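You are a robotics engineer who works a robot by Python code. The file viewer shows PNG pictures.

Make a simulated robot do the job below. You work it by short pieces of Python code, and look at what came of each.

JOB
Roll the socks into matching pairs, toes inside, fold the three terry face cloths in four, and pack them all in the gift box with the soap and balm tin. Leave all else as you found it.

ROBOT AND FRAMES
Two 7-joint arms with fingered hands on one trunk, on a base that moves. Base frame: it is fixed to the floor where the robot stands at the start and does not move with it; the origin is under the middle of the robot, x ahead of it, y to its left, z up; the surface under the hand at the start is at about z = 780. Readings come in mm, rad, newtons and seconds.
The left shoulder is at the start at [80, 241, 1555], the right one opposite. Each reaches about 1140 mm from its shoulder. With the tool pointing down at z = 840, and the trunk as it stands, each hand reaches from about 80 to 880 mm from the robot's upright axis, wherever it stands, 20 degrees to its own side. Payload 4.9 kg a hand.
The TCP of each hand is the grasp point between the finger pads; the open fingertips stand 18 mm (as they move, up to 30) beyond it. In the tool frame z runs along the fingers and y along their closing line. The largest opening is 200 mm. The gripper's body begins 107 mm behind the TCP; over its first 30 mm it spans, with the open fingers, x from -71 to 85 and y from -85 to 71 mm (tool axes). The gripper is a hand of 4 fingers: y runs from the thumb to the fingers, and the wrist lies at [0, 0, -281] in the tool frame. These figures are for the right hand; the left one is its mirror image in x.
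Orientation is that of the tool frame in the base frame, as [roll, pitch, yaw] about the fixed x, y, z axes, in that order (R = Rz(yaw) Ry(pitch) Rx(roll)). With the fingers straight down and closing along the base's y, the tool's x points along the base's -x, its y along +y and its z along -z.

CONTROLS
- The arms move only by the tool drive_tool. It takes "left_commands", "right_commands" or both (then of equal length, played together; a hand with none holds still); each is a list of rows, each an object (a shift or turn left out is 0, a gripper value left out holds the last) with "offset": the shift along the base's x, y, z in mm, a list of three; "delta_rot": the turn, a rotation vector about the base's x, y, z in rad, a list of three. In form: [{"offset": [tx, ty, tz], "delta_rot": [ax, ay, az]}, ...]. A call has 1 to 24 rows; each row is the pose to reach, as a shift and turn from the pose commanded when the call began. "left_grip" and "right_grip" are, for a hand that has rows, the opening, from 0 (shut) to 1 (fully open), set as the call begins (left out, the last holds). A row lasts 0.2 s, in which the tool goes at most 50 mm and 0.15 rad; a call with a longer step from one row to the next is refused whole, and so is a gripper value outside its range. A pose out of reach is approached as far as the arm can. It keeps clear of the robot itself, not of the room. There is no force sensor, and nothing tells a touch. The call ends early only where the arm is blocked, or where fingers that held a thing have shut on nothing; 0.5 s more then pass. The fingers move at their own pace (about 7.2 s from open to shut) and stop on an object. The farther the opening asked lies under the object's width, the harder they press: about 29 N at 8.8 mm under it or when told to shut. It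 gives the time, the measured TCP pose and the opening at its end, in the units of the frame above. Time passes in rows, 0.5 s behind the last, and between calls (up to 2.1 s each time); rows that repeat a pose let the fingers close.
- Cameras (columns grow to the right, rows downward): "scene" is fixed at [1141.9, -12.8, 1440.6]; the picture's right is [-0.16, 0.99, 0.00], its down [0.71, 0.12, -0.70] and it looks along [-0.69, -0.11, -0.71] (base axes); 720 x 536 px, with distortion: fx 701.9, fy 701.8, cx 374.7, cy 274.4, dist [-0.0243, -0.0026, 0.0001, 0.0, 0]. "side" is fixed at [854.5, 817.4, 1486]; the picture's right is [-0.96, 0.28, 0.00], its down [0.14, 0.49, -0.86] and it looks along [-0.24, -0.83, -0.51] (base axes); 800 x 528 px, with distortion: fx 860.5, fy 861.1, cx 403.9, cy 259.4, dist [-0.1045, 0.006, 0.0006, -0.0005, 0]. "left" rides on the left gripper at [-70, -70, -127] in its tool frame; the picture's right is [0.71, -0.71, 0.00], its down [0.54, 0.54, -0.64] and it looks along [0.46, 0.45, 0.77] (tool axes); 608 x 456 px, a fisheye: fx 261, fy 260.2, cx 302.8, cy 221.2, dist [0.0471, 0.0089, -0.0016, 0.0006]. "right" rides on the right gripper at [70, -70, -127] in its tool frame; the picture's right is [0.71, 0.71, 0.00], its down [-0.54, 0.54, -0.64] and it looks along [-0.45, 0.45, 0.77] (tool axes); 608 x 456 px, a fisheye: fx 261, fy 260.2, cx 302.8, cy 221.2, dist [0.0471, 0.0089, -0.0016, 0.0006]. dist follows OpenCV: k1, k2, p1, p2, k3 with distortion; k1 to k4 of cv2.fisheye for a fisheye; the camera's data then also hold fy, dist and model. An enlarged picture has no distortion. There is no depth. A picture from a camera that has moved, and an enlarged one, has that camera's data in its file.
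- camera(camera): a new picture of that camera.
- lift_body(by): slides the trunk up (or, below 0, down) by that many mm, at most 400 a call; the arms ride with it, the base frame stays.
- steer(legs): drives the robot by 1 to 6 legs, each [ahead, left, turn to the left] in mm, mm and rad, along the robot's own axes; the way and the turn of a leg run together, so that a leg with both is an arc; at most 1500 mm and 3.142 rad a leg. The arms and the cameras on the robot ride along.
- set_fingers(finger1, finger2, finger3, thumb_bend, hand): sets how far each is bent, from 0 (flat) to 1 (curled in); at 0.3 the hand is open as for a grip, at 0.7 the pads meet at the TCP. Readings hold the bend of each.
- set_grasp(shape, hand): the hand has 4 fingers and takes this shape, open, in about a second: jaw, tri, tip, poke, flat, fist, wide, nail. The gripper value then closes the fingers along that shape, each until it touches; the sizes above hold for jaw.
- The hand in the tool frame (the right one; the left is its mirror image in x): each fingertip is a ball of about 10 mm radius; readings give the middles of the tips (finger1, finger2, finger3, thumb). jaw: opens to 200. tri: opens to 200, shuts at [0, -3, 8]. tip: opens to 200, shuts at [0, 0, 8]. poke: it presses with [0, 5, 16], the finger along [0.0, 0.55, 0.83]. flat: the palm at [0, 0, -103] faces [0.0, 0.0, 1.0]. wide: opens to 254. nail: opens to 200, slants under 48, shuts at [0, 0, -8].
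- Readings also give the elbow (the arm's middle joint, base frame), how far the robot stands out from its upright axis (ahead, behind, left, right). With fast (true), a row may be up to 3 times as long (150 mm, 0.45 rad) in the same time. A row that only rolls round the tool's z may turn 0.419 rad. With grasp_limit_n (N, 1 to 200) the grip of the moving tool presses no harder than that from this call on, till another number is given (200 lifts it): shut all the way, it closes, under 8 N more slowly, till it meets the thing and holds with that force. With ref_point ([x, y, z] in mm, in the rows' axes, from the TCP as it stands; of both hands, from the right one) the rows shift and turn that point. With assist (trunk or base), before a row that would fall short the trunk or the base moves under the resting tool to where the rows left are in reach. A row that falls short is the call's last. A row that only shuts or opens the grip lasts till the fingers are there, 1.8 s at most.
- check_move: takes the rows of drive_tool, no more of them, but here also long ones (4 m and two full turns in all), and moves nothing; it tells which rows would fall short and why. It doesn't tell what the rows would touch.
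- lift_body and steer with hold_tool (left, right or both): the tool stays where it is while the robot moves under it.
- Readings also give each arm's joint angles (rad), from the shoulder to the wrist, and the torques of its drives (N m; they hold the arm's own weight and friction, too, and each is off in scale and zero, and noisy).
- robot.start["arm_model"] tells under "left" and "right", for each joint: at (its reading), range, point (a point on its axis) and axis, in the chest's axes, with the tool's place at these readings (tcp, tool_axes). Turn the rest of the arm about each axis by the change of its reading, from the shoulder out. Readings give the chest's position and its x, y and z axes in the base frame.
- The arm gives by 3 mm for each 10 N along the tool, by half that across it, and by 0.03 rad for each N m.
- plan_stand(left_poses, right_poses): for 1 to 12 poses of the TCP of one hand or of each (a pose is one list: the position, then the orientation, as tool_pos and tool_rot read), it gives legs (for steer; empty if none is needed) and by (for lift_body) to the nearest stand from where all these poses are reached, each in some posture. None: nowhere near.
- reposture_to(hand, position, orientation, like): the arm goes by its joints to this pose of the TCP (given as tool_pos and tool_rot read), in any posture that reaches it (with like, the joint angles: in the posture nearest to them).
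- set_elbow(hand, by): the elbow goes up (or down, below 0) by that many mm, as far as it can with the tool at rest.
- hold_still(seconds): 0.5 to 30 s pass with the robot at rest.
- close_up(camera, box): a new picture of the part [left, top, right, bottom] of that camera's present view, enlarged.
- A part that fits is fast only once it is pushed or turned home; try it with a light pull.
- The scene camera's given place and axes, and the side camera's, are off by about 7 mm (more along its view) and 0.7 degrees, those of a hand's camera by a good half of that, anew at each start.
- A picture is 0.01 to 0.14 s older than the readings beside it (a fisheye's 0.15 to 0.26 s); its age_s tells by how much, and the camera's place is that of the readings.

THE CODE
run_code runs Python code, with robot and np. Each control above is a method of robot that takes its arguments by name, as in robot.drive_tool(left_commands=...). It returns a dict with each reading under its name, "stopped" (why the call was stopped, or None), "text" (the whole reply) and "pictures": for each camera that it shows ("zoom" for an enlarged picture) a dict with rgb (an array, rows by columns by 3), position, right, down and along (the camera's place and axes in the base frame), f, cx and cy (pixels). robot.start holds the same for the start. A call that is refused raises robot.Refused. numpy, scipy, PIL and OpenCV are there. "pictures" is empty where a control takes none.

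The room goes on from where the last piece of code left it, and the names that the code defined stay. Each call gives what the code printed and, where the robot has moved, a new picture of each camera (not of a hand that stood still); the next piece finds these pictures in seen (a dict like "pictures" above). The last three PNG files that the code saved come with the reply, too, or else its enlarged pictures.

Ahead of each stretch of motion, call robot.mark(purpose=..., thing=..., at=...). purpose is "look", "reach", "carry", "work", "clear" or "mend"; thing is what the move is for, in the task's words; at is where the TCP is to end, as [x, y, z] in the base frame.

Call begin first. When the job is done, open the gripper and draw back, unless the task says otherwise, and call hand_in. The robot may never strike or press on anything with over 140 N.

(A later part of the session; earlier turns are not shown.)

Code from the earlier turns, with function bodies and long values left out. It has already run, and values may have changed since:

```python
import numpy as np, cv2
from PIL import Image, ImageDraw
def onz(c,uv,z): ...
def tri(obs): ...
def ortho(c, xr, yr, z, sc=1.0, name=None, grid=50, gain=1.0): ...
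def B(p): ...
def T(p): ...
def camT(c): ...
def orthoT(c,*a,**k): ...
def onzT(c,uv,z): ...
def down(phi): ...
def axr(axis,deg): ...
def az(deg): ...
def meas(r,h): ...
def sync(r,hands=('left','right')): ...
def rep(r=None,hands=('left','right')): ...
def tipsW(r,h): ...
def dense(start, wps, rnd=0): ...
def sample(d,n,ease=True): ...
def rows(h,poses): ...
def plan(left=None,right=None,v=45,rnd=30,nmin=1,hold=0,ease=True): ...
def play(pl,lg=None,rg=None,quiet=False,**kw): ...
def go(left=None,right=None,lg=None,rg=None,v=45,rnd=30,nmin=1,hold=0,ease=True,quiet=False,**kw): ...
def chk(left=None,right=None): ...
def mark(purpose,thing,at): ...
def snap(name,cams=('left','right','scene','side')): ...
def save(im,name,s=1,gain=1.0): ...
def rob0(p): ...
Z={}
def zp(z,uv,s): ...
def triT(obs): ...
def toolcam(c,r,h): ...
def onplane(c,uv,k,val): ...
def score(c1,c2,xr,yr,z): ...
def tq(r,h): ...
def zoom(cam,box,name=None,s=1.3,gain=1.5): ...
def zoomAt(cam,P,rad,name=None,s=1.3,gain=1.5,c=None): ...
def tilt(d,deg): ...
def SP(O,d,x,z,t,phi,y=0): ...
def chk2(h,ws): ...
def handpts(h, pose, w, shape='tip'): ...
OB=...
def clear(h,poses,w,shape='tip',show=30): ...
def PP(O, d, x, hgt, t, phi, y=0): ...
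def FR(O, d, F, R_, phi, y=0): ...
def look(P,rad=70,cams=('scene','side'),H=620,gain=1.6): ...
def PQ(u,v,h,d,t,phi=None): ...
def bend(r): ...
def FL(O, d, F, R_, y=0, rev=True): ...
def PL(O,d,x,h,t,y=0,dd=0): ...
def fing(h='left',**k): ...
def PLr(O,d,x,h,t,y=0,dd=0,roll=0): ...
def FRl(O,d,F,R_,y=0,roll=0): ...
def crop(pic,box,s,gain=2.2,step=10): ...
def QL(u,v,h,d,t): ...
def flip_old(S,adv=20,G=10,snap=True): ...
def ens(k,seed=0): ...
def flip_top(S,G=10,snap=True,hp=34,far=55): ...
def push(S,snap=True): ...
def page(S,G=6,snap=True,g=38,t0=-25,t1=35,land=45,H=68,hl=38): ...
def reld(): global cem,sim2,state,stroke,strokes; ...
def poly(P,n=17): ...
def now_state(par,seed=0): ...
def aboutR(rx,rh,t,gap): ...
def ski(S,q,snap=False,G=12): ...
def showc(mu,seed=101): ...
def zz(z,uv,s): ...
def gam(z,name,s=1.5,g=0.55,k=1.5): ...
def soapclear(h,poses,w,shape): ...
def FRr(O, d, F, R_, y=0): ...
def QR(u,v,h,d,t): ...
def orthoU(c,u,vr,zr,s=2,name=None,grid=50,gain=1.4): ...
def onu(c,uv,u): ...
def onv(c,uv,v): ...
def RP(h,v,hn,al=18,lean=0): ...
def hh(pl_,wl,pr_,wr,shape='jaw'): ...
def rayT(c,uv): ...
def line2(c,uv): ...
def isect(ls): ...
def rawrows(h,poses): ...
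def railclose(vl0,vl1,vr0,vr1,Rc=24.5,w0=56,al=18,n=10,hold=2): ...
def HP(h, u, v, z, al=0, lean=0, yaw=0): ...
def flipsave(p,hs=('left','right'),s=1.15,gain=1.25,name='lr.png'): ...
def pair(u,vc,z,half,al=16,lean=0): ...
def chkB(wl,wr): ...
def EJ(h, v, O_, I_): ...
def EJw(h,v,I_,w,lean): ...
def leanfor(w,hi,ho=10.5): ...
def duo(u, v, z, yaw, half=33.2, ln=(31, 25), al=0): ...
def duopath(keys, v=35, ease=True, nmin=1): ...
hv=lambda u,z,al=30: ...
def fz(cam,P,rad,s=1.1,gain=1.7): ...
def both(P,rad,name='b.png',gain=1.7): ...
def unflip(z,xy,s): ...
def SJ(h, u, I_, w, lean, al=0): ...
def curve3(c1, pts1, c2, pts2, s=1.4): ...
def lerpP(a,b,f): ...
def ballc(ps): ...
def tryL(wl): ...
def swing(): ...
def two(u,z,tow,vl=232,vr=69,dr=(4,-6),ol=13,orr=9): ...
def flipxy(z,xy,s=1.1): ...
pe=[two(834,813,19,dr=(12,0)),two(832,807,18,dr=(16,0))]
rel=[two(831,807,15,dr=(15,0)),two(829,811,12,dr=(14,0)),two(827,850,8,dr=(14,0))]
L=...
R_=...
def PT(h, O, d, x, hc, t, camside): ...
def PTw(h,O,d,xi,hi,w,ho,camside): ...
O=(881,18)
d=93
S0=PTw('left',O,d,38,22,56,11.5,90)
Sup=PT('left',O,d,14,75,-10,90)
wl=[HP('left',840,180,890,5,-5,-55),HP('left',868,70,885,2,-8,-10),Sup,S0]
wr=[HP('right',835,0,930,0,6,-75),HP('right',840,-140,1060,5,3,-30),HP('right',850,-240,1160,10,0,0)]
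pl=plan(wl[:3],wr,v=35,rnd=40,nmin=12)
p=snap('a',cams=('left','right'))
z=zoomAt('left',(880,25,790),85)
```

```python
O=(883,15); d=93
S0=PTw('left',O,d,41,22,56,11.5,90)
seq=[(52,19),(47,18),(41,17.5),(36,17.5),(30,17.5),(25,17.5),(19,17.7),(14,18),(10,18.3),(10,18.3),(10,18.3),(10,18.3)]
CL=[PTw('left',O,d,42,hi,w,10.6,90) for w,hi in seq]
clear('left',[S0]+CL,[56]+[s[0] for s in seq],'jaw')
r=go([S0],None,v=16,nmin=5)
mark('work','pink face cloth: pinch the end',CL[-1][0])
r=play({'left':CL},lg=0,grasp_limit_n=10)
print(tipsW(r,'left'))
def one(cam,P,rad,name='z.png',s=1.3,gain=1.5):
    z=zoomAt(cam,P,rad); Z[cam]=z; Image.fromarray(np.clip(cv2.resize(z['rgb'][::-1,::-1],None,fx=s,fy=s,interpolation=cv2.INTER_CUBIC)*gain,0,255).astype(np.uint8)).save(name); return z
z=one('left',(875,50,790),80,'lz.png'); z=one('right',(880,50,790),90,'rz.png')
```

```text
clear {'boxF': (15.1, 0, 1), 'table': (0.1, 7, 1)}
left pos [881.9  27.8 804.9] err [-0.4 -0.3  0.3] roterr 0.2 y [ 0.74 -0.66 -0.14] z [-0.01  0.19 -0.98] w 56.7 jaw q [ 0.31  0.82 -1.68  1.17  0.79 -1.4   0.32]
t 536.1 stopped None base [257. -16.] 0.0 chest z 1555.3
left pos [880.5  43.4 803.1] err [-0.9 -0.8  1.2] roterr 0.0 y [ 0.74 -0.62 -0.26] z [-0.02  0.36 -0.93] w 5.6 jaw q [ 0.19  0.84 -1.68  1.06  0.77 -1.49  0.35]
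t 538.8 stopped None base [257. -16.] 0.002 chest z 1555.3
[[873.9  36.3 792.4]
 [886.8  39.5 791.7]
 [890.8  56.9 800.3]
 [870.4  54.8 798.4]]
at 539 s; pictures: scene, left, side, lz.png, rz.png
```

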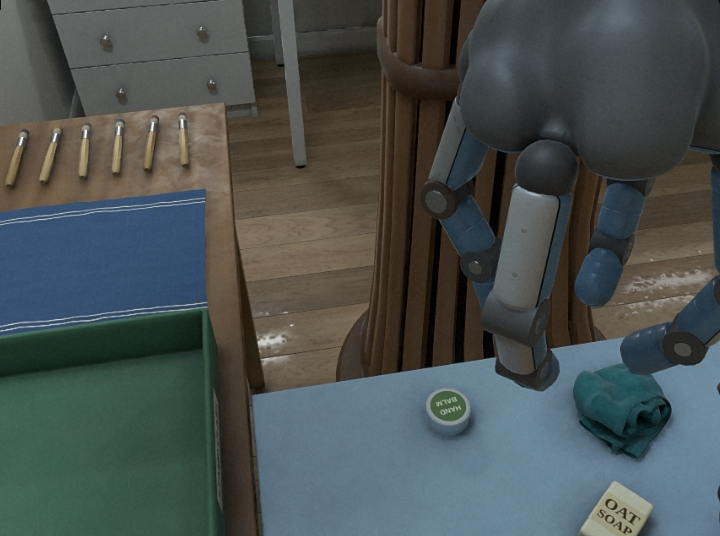

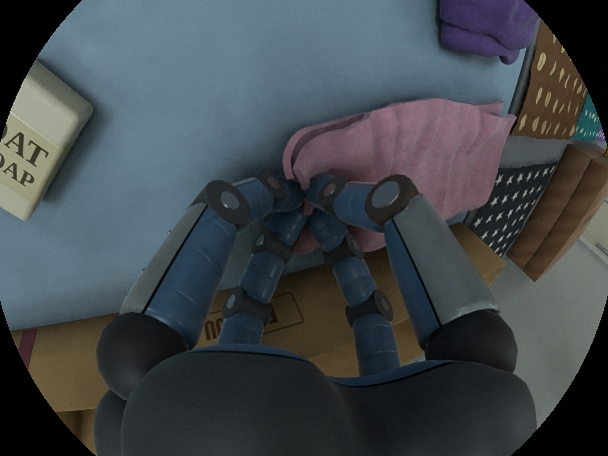

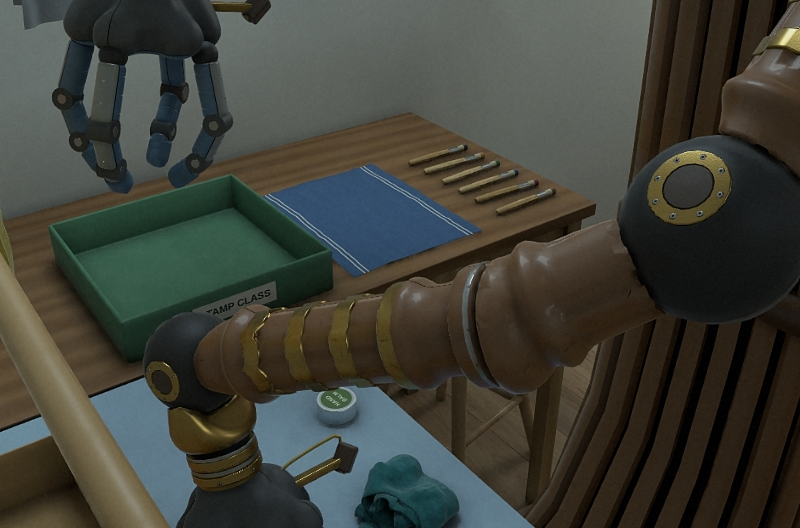

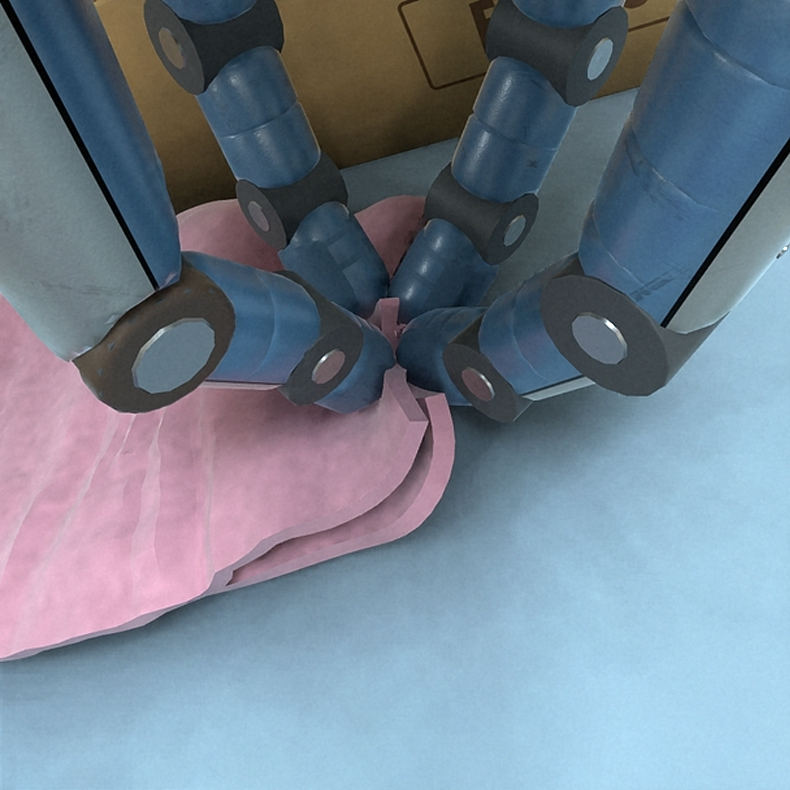

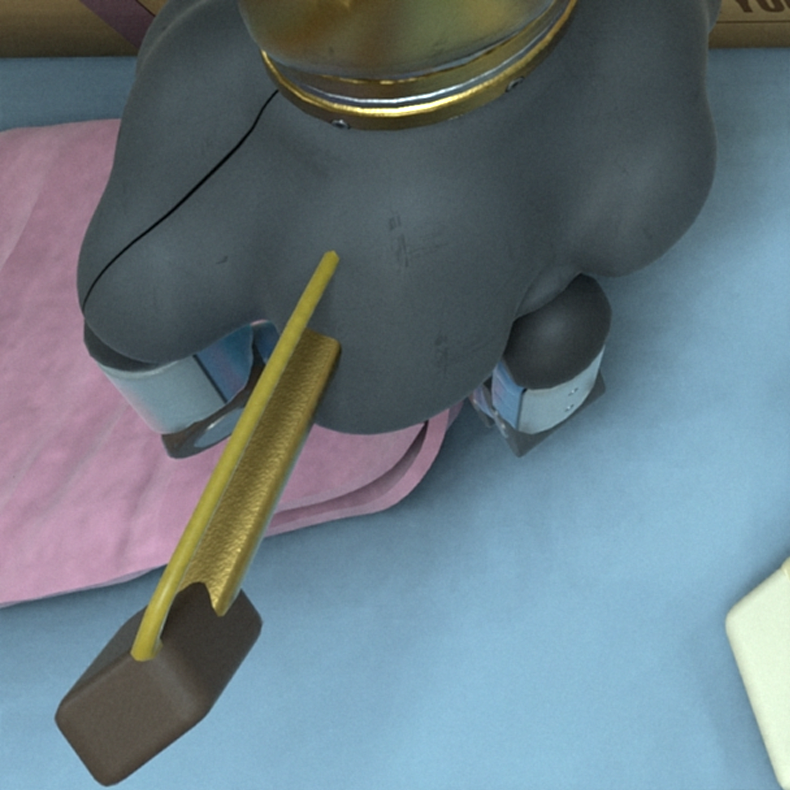

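```python
d=94
arc=[(38,40,-10),(60,72,5),(100,93,20),(145,93,33),(183,76,43),(205,58,48)]
wl=[PT('left',O,d,x,h_,t,90) for x,h_,t in arc]
clear('left',wl+[PT('left',O,d,226,42,50,90)],6,'jaw'); chk2('left',wl+[PT('left',O,d,226,42,50,90)])
mark('work','pink face cloth: fold it in four',wl[-1][0])
r=go(wl,None,v=20,rnd=20,nmin=12)
p=snap('a',cams=('left','right'))
z=one('left',(865,205,800),90,'lz.png'); z=one('right',(870,200,800),100,'rz.png')
a=orthoT(p['left'],(780,970),(80,300),788,3,'o1.png',20,1.4)
```

```text
clear {'boxF': (27.6, 0, 1), 'table': (24.5, 6, 0)}
left ['every row is in reach']
left pos [867.5 225.6 843.8] err [-0.8  0.1  0.4] roterr 0.2 y [ 0.74 -0.42  0.53] z [ 0.05 -0.74 -0.67] w 4.1 jaw q [ 1.22  0.65 -1.62  1.18  1.59 -1.19 -0.91]
t 543.4 stopped None base [257. -16.] 0.0 chest z 1554.7
at 543 s; pictures: scene, left, side, lz.png, rz.png, o1.png
```

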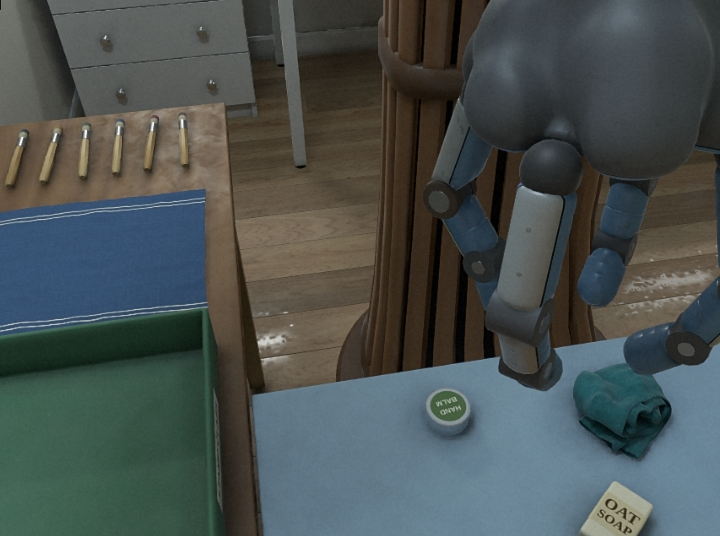

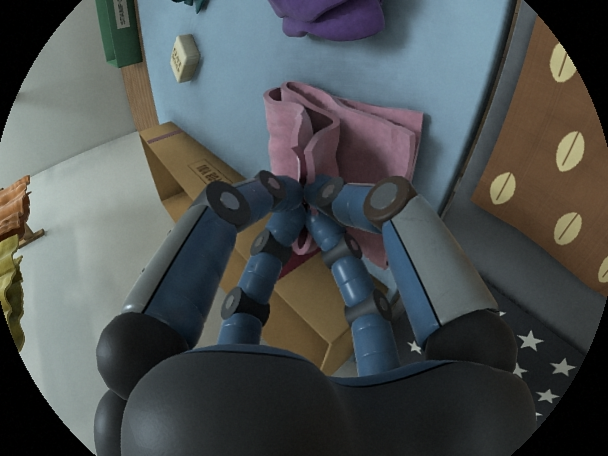

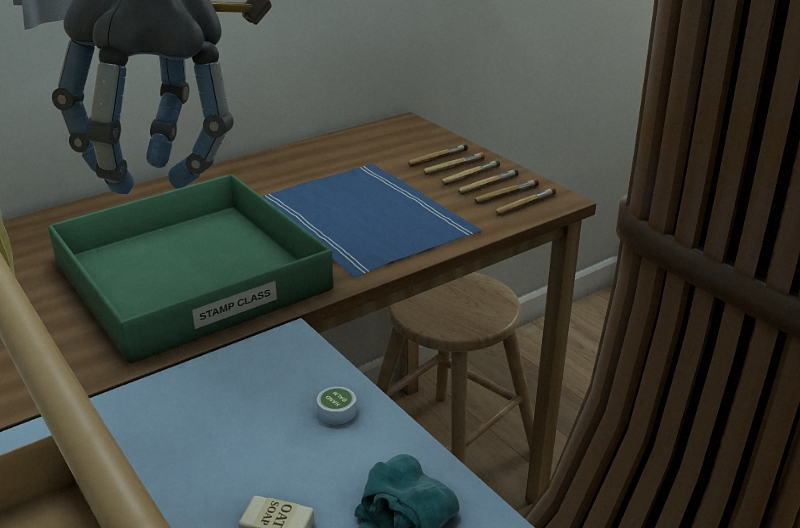

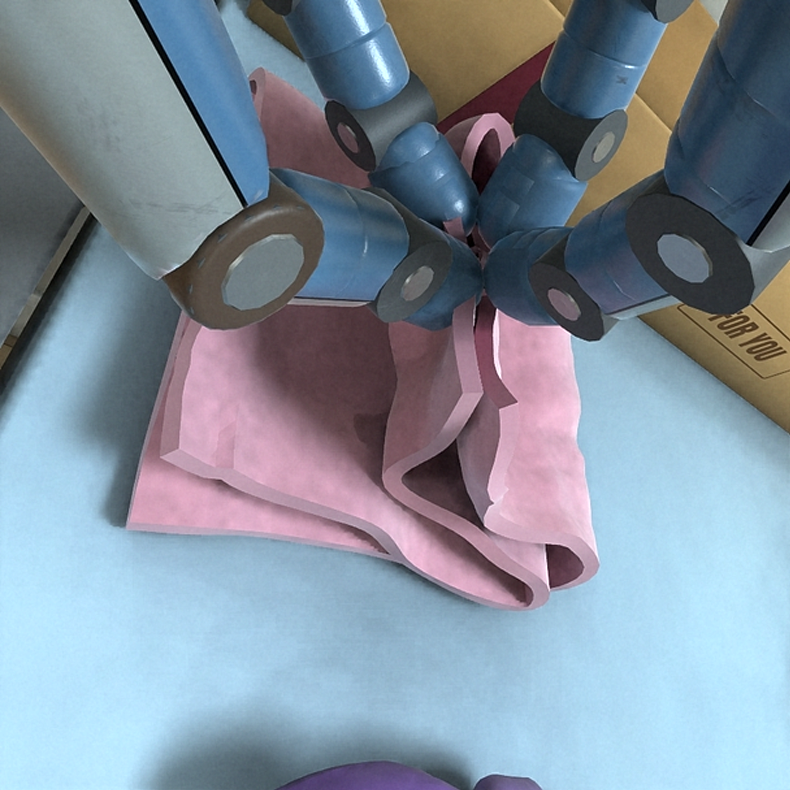

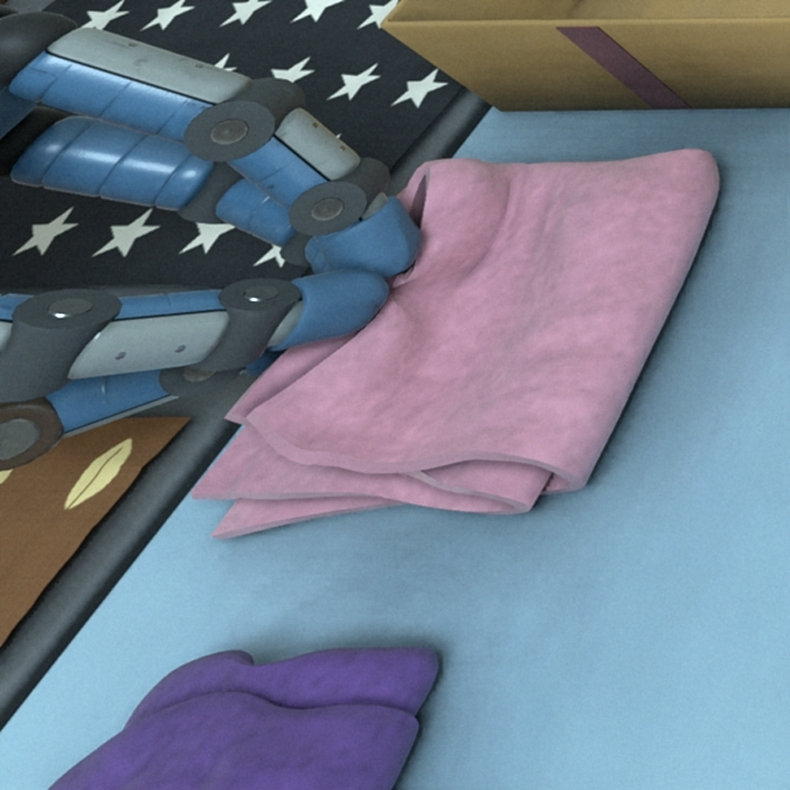

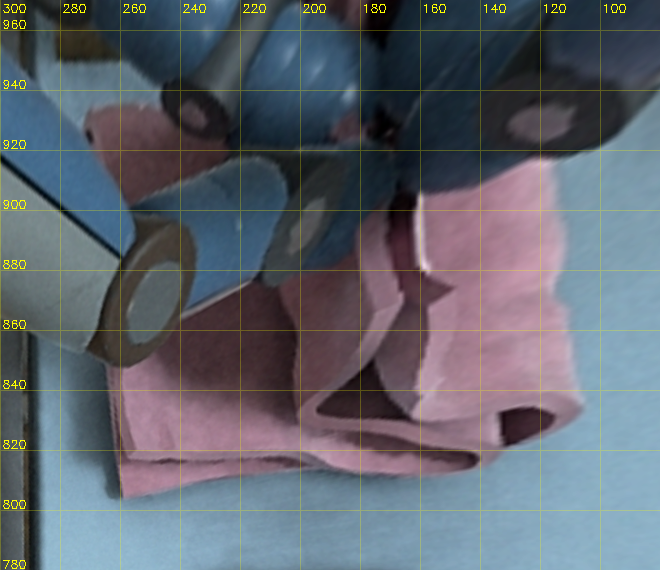

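```python
O2=(879,15)
wl=[PT('left',O2,d,221,50,50,90),PT('left',O2,d,233,41,50,90)]
rel=[PT('left',O2,d,x,h_,t,90) for x,h_,t in [(235,41,49),(238,41,47),(242,41.5,45),(248,43,43),(256,48,40),(264,60,36),(268,82,30),(262,112,22),(245,145,14),(225,170,8)]]
clear('left',wl+rel,[5,5,11,17,22,28,34,39,45,50,56,56],'jaw')
r=go(wl,None,v=10,nmin=3)
mark('clear','pink face cloth: let go',rel[-1][0])
r=play({'left':rel},lg=56/200)
p=snap('a',cams=('left','right'))
z=one('left',(870,195,800),100,'lz.png'); z=one('right',(870,195,800),100,'rz.png')
a=orthoT(p['left'],(780,970),(80,300),800,3,'o1.png',20,1.4)
```

```text
clear {'table': (20.5, 4, 0)}
left pos [862.2 254.1 826.6] err [-0.2  0.5  0.5] roterr 0.2 y [ 0.74 -0.41  0.54] z [ 0.06 -0.76 -0.64] w 4.1 jaw q [ 1.19  0.65 -1.56  1.06  1.65 -1.23 -1.03]
t 544.8 stopped None base [257. -16.] 0.0 chest z 1554.7
left pos [862.9 240.3 957.6] err [-0.3 -0.2 -0.3] roterr 0.3 y [ 0.75 -0.65  0.1 ] z [ 0.01 -0.14 -0.99] w 57.0 jaw q [ 1.12  0.95 -1.79  1.77  1.01 -1.4   0.01]
t 547.9 stopped None base [256. -16.] 0.0 chest z 1555.8
at 548 s; pictures: scene, left, side, lz.png, rz.png, o1.png
```

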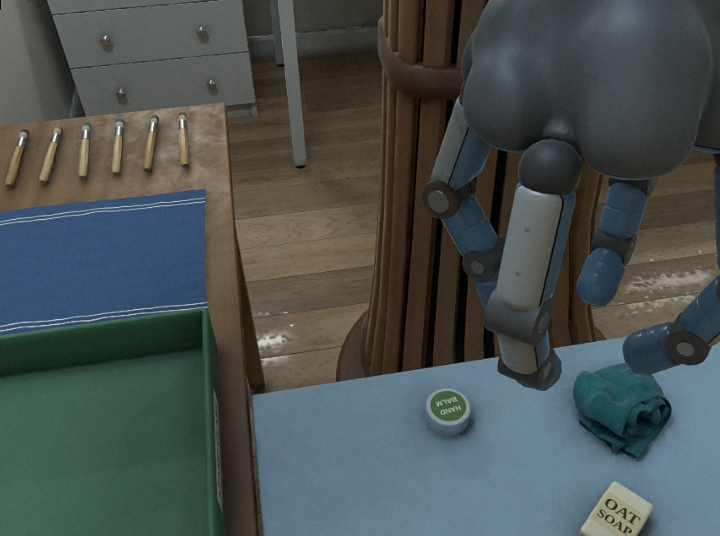

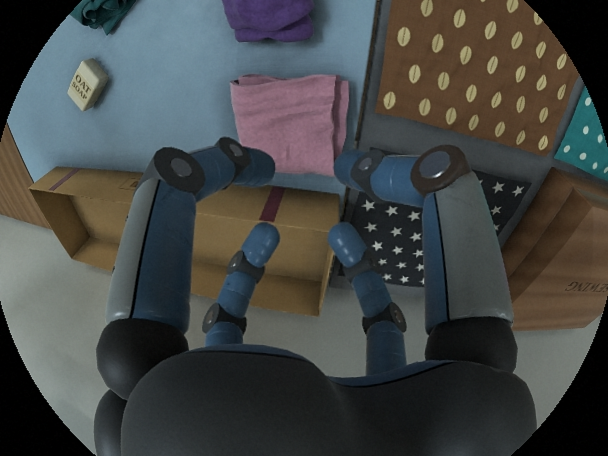

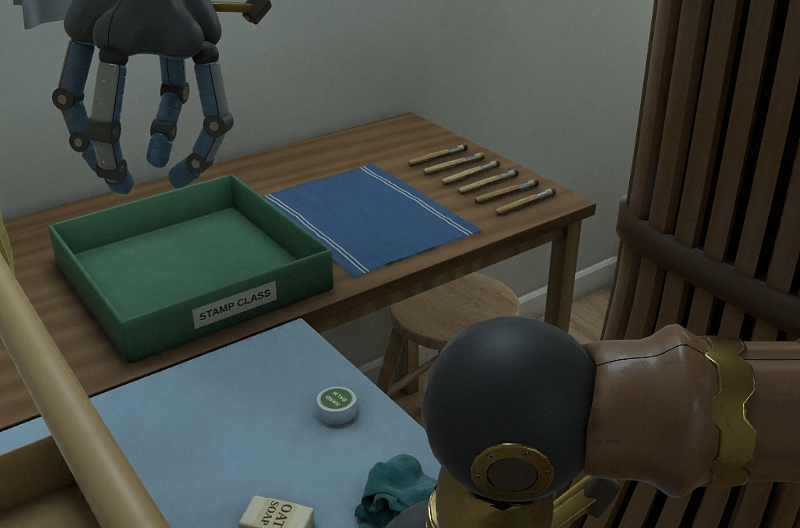

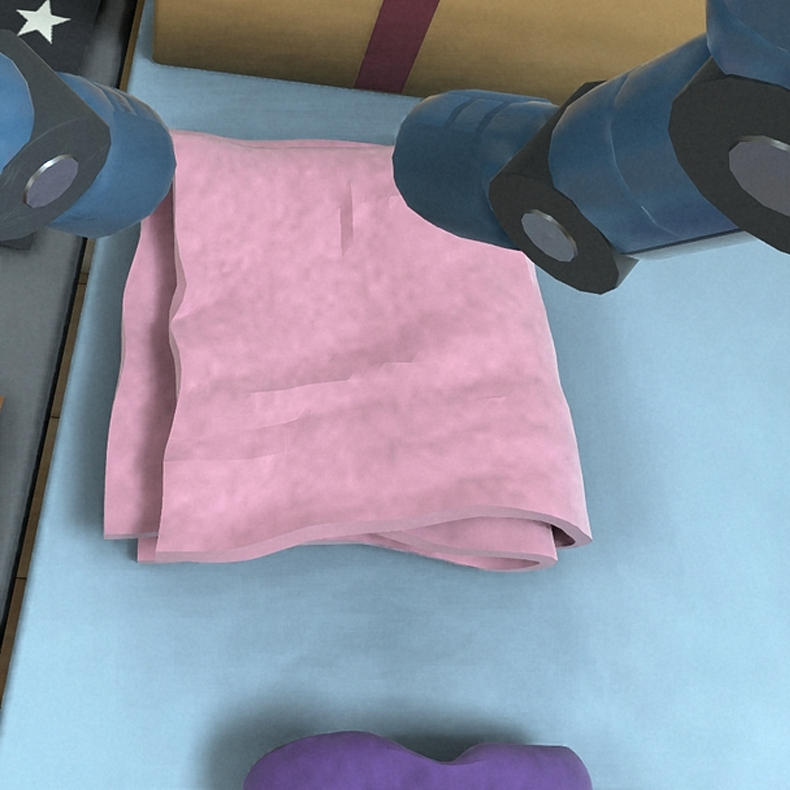

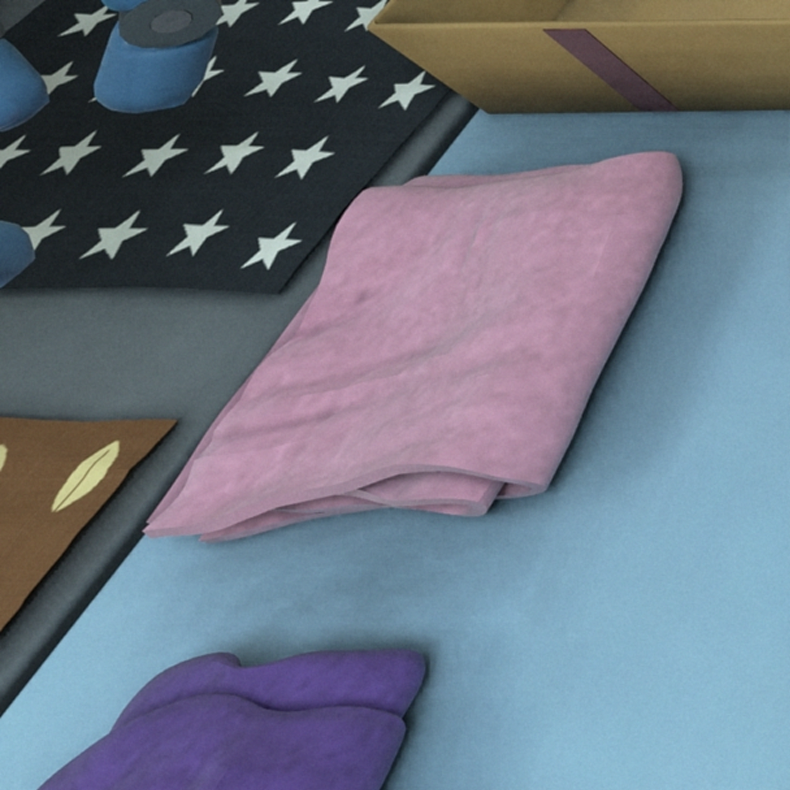

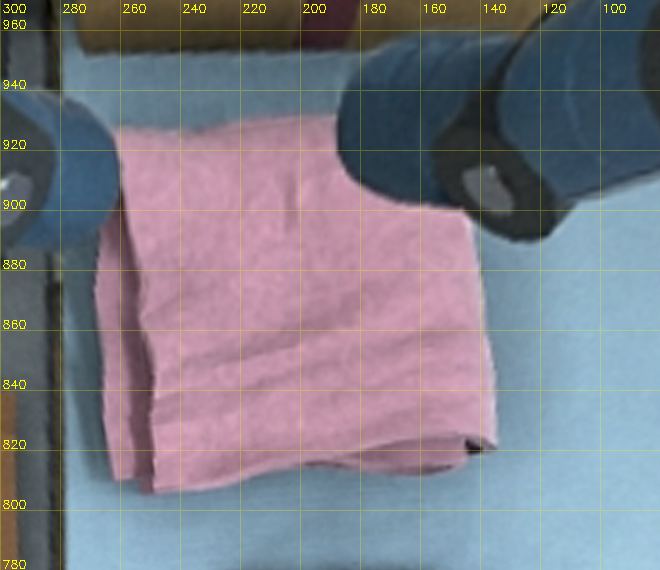

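```python
OB['pink']=([805,135,780],[935,268,812])
wl=[HP('left',870,170,1180,14),HP('left',925,50,1375,19),RP('left',20,85,19)]
wr=[HP('right',865,-220,1280,15),HP('right',925,-190,1375,19),RP('right',-183,85,19)]
pl=plan(wl,wr,v=40,rnd=60); print(len(pl['left']),min(hh(a,56,b,56) for a,b in zip(pl['left'],pl['right'])))
clear('left',pl['left'],56,'jaw'); clear('right',pl['right'],56,'jaw')
mark('reach','yellow face cloth',wr[-1][0])
r=play(pl)
p=snap('a',cams=('left','right'))
zl=zoomAt('left',(1030,25,1265),70,'lz.png',1.3,1.4)
zr=zoomAt('right',(1030,-195,1265),70,'rz.png',1.3,1.4)
a=orthoU(p['right'],1017,(-500,120),(1140,1330),2,None,20,1.2); b=orthoU(p['left'],1017,(-500,120),(1140,1330),2,None,20,1.2)
Image.fromarray(np.concatenate([a,b],0)).save('u.png')
```

```text
15 68.7
clear {}
clear {}
left pos [1004.4   19.7 1369.8] err [ 0.7 -0.3 -0.6] roterr 0.2 y [ 0.67 -0.71  0.23] z [ 0.33 -0.   -0.95] w 57.0 jaw q [ 0.48  1.52 -1.35  1.77  1.24 -1.69  0.44]
right pos [1003.9 -183.6 1370.1] err [ 0.2 -0.6 -0.3] roterr 0.1 y [0.67 0.71 0.23] z [ 0.33 -0.   -0.95] w 56.3 jaw q [ 0.73  1.5  -1.33  1.87  1.26 -1.67  0.29]
t 552.1 stopped None base [257. -16.] 0.0 chest z 1558.2
at 552 s; pictures: scene, right, left, side, lz.png, rz.png, u.png
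```

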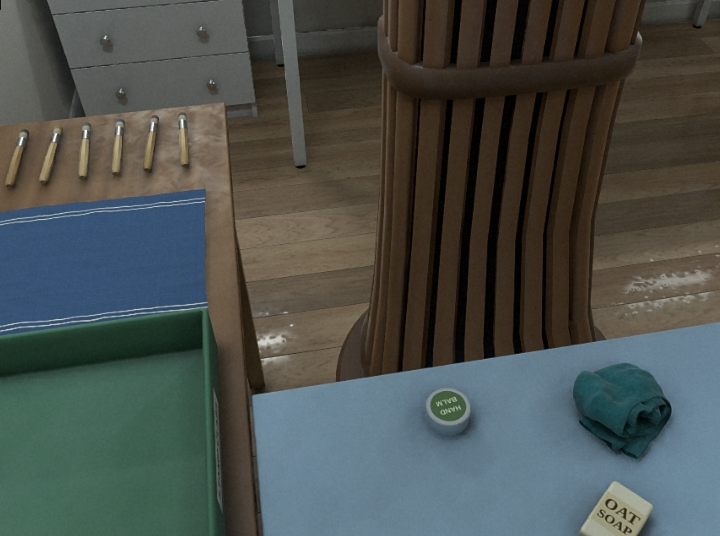

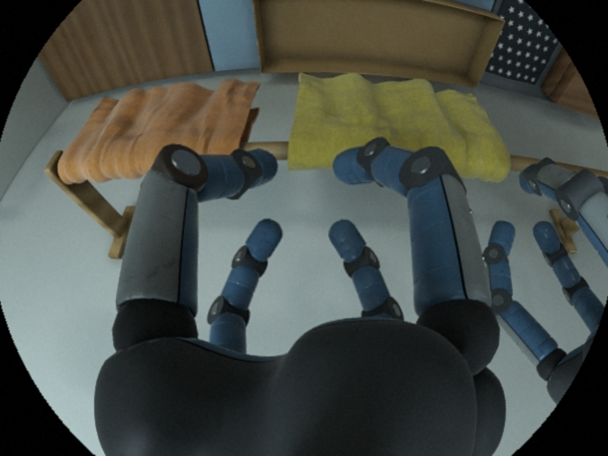

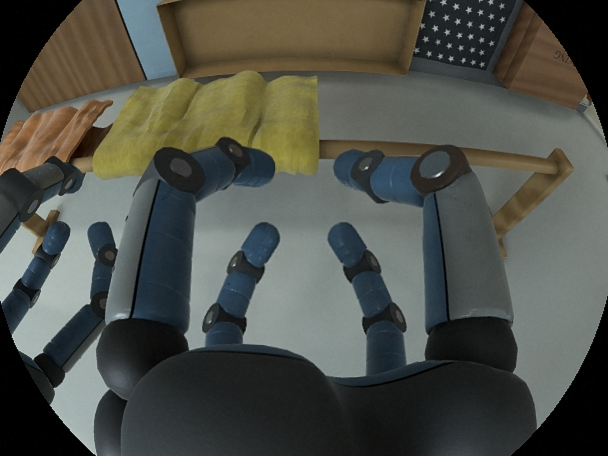

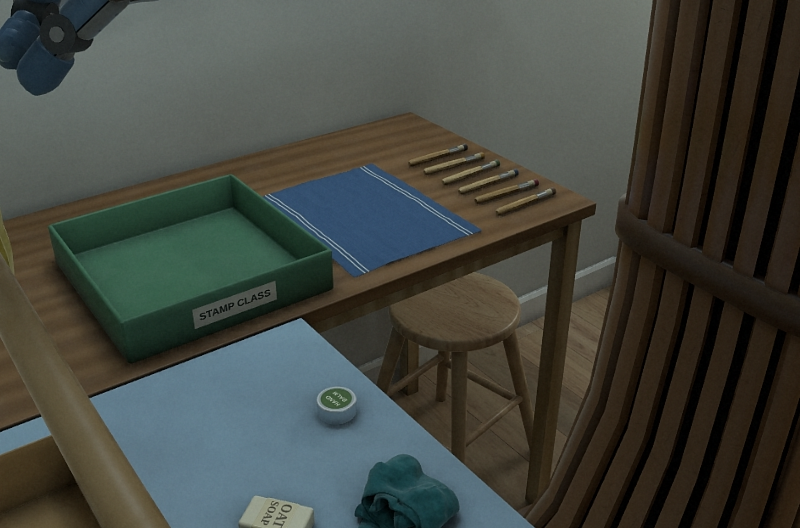

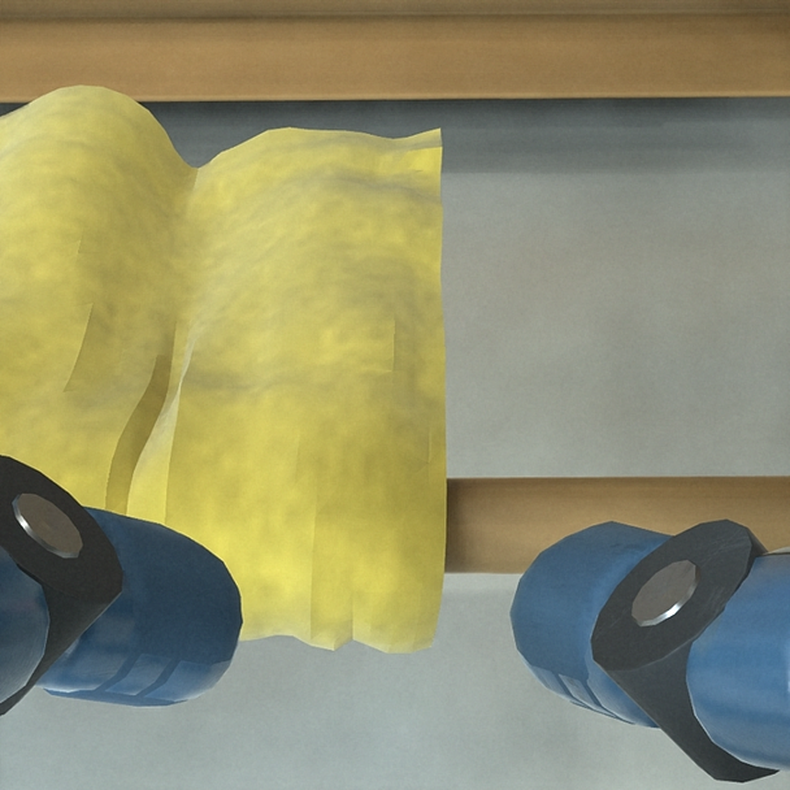

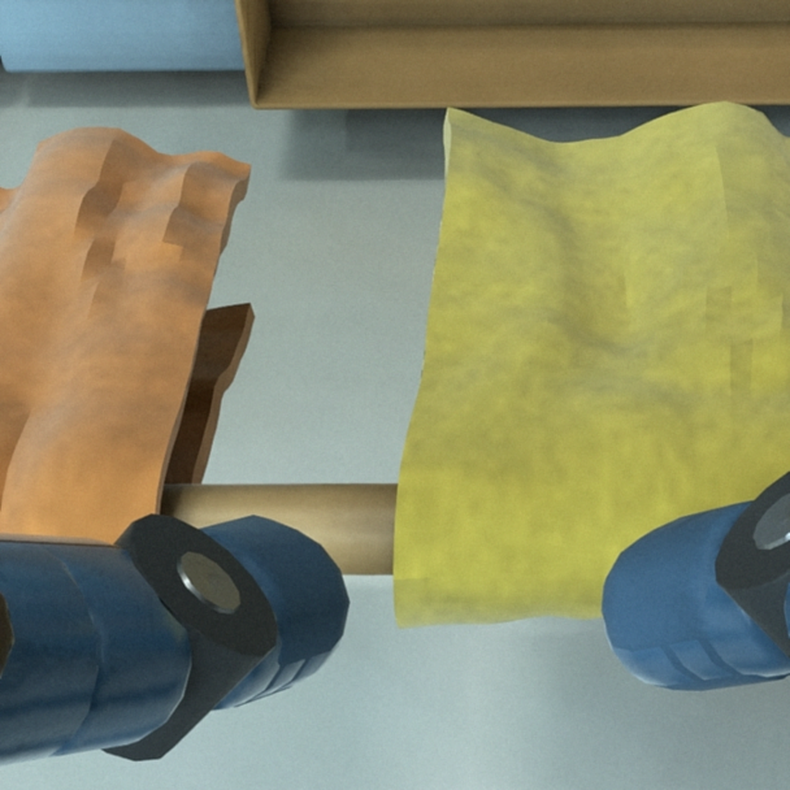

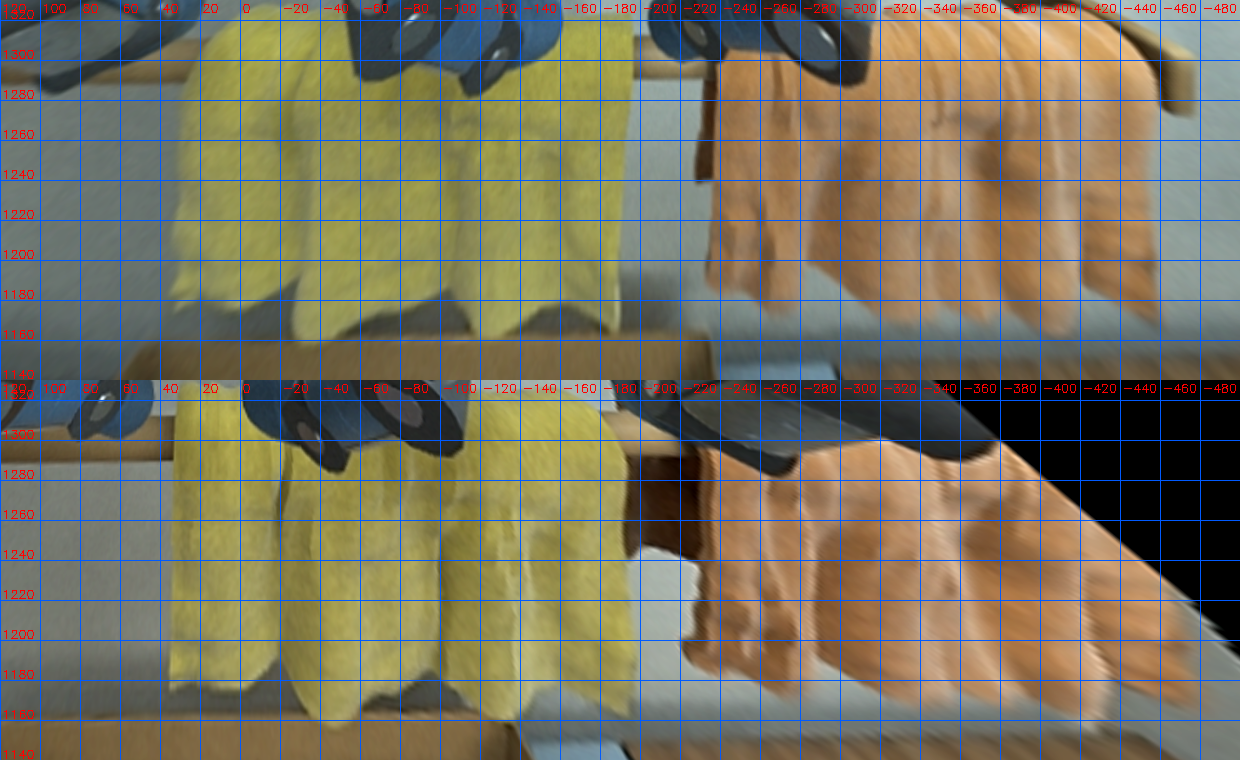

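```python
import inspect
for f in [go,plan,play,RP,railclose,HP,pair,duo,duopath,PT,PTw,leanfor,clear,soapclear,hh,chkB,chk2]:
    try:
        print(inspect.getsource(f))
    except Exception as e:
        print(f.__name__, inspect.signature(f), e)
rep()
```

```text
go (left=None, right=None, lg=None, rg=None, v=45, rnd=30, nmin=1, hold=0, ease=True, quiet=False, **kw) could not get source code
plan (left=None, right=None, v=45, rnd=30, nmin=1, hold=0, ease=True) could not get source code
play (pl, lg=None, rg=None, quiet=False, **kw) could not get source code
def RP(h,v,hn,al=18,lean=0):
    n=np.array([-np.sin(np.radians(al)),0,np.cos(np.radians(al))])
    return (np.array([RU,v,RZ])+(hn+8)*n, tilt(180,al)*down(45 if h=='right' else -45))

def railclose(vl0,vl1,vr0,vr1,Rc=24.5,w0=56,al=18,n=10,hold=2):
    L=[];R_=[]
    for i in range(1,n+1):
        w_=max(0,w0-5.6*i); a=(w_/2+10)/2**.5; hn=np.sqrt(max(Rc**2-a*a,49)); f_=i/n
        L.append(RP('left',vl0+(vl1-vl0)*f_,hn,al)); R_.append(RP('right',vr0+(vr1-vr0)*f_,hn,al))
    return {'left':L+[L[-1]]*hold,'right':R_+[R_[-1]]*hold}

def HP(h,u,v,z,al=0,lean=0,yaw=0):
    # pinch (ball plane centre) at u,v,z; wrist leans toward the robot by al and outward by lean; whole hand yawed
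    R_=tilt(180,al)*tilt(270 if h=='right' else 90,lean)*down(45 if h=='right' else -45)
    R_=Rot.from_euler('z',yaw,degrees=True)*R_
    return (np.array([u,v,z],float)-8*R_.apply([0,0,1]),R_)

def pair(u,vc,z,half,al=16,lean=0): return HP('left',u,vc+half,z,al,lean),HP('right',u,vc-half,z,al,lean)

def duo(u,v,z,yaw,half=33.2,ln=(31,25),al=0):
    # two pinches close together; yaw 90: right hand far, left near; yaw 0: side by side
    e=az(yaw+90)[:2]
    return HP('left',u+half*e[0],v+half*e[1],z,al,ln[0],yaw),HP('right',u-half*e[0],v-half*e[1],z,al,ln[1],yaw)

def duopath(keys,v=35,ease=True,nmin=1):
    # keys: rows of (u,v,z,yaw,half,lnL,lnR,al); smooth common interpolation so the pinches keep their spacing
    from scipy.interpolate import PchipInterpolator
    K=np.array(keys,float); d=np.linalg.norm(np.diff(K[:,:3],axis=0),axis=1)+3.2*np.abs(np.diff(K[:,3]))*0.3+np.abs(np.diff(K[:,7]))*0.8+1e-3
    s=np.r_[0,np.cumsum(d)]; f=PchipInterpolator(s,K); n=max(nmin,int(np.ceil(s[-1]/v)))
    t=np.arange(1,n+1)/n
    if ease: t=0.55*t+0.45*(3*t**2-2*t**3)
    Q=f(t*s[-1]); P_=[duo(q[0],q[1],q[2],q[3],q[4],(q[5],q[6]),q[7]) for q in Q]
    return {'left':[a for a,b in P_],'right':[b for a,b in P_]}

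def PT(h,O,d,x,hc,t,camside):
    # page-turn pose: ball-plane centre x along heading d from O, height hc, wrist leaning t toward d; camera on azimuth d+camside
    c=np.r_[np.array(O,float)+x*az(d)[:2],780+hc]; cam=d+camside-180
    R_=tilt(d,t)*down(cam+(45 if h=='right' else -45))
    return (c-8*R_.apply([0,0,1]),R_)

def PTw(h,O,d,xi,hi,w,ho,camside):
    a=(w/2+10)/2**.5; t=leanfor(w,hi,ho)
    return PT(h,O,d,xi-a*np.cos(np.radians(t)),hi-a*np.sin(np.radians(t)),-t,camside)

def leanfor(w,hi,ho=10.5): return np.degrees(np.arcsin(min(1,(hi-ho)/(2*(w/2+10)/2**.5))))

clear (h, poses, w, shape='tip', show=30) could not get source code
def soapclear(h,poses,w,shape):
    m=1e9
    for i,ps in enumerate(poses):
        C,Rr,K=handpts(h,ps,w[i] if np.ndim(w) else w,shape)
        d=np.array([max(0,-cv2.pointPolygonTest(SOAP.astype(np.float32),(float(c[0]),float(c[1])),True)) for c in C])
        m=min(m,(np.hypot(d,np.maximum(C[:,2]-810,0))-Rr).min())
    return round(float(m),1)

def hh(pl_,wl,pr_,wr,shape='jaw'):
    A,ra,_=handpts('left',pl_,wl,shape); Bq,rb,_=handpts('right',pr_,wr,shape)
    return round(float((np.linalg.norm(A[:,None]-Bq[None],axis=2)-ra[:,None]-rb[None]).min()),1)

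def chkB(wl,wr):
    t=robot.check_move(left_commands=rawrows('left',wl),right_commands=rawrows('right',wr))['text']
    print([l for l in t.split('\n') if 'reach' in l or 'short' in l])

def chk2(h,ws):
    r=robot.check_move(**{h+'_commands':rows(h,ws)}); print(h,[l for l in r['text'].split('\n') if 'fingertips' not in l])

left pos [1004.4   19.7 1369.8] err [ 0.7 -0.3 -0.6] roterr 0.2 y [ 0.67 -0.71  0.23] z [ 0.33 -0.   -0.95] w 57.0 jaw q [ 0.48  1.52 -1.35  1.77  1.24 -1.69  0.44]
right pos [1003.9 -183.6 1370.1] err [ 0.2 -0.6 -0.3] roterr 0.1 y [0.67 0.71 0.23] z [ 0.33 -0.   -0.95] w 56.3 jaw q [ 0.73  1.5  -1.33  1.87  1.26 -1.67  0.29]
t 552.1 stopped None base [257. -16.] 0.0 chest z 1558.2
at 552 s; pictures: none, as the robot has not moved
```

```python
p=snap('a',['left','right','scene','side'])
print(type(p))
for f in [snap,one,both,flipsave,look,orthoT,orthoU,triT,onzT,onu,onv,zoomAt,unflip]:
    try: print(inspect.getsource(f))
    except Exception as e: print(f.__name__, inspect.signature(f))
```

```text
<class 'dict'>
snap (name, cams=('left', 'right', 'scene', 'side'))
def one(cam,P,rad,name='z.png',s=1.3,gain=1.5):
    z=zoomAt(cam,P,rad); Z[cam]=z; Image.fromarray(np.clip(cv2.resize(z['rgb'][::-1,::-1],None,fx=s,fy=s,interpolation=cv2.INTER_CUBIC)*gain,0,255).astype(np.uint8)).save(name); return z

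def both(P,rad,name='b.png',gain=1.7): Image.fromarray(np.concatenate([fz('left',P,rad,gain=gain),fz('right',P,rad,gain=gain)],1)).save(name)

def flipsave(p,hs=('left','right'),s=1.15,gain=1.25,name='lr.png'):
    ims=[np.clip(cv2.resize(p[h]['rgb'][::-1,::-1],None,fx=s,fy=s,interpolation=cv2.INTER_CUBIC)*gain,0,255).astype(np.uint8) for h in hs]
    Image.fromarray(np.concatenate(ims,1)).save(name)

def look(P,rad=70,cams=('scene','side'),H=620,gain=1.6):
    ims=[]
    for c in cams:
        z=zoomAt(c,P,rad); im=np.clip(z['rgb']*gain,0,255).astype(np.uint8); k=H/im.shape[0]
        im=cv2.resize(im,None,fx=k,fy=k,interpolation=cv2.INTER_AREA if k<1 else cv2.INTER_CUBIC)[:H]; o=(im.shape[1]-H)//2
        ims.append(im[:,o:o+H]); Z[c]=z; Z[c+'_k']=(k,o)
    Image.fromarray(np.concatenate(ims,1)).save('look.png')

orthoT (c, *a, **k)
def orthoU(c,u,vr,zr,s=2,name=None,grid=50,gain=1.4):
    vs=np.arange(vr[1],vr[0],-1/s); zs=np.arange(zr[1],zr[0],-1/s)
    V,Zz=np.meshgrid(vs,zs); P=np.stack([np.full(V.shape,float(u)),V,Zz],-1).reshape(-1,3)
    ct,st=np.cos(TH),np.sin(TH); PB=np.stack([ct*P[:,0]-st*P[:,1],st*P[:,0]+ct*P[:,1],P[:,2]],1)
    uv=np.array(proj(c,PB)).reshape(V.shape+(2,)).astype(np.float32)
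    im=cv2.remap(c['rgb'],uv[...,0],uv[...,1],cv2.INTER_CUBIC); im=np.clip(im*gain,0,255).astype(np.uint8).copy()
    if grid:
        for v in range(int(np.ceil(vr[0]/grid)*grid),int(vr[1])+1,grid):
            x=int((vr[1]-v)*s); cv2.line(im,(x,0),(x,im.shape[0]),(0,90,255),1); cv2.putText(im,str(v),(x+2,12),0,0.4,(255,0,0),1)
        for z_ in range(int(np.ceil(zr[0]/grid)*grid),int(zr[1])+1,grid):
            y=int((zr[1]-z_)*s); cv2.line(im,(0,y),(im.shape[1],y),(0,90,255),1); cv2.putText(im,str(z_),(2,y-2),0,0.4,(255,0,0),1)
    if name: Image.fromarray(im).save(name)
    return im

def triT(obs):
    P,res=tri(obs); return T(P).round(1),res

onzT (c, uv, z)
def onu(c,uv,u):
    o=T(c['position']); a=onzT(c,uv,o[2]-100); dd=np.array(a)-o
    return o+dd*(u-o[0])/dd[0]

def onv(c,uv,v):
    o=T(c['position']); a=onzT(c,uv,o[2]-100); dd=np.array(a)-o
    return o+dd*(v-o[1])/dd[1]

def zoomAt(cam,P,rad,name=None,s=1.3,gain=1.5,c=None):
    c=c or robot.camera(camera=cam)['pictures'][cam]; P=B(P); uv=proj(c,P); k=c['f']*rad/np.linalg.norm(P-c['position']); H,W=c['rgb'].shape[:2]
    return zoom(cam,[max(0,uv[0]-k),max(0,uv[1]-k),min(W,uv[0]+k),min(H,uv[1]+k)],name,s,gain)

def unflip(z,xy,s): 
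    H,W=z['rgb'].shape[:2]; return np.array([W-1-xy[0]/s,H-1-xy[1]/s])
at 552 s; pictures: none, as the robot has not moved
```

```python
flipsave(p)
Image.fromarray(np.concatenate([np.pad(p['scene']['rgb'],((0,0),(0,0),(0,0))),np.pad(p['side']['rgb'],((0,8),(0,0),(0,0)))],1)).save('ss.png')
```

```text
at 552 s; pictures: lr.png, ss.png
```

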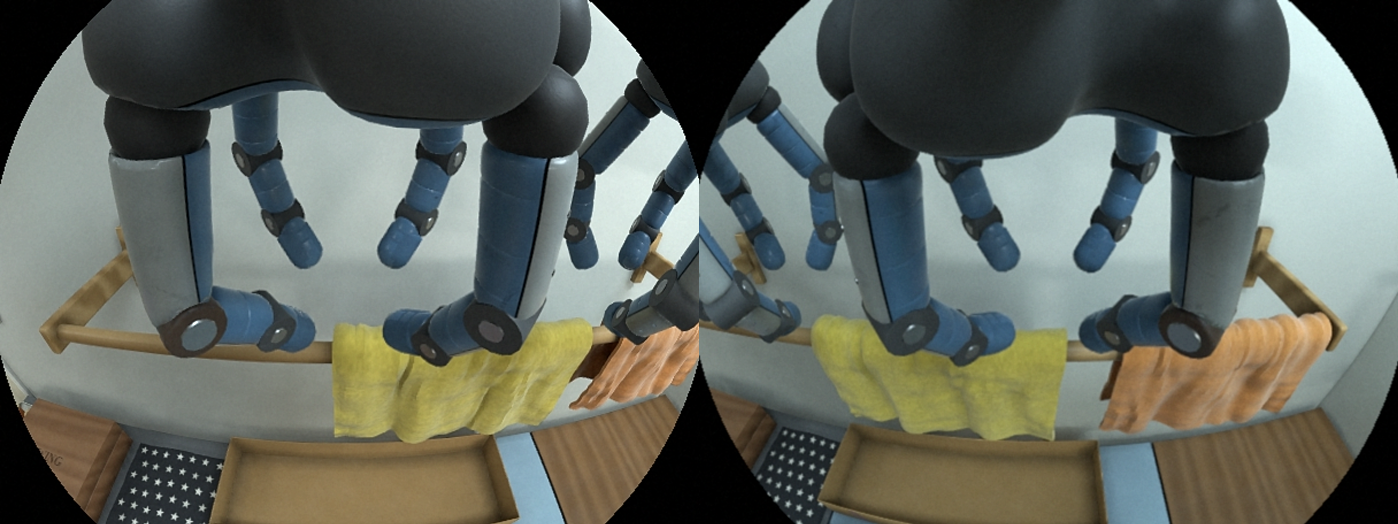

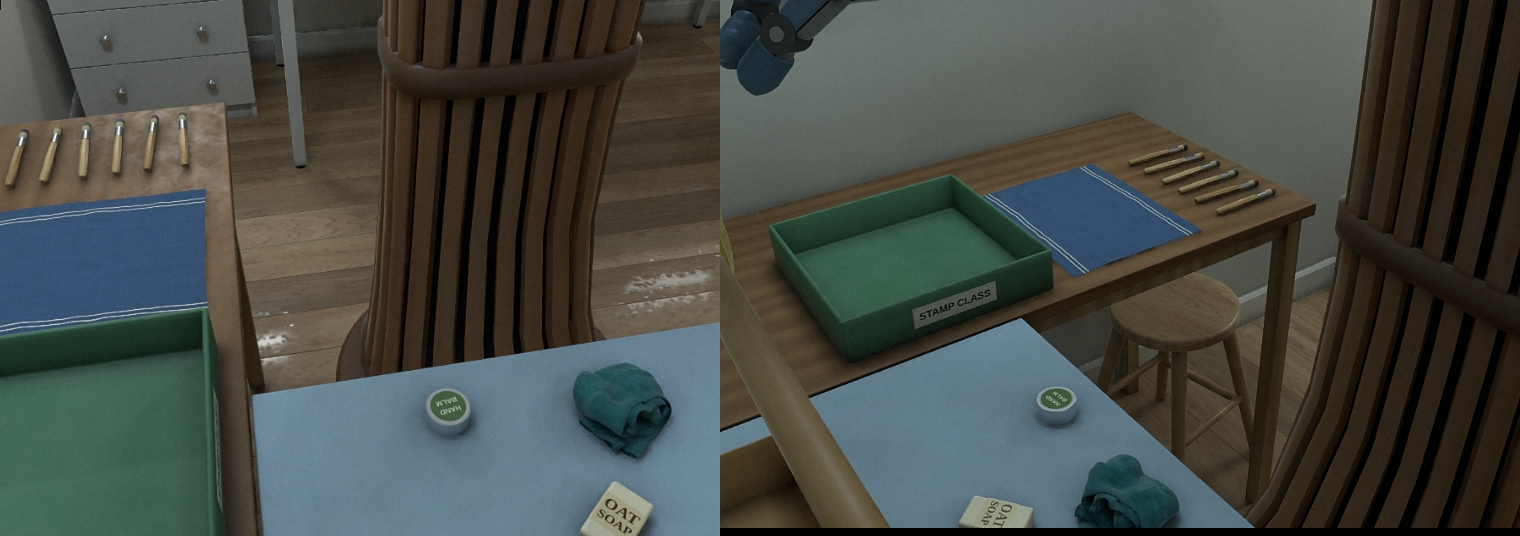

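```python
mark('reach','yellow face cloth',RP('left',20,7,19)[0])
go([RP('left',20,7,19)],[RP('right',-183,7,19)],v=30,nmin=4)
mark('work','yellow face cloth',RP('left',12,22,19)[0])
pl=railclose(20,12,-183,-175,al=19)
play(pl,lg=0,rg=0,grasp_limit_n=10)
p=snap('a',['left','right']); flipsave(p)
```

```text
left pos [1028.4   19.7 1297. ] err [-0.7 -0.3  0.3] roterr 0.2 y [ 0.67 -0.71  0.23] z [ 0.33 -0.   -0.95] w 57.0 jaw q [ 0.48  1.45 -1.44  1.71  1.16 -1.6   0.41]
right pos [1028.5 -183.2 1296.8] err [-0.6 -0.2  0.1] roterr 0.1 y [0.67 0.71 0.23] z [ 0.33 -0.   -0.95] w 56.3 jaw q [ 0.72  1.42 -1.42  1.81  1.17 -1.58  0.25]
t 554.1 stopped None base [257. -16.] 0.0 chest z 1555.8
left pos [1023.7   11.8 1312.5] err [-0.1 -0.2  0.3] roterr 0.2 y [ 0.67 -0.71  0.23] z [ 0.33 -0.   -0.95] w 16.4 jaw q [ 0.46  1.47 -1.42  1.72  1.17 -1.62  0.42]
right pos [1023.4 -175.2 1312.2] err [-0.4 -0.2 -0. ] roterr 0.1 y [0.67 0.71 0.23] z [ 0.33 -0.   -0.95] w 15.0 jaw q [ 0.7   1.44 -1.4   1.82  1.18 -1.61  0.27]
t 558.3 stopped None base [256. -16.] 0.0 chest z 1555.8
at 558 s; pictures: scene, right, left, side, lr.png
```

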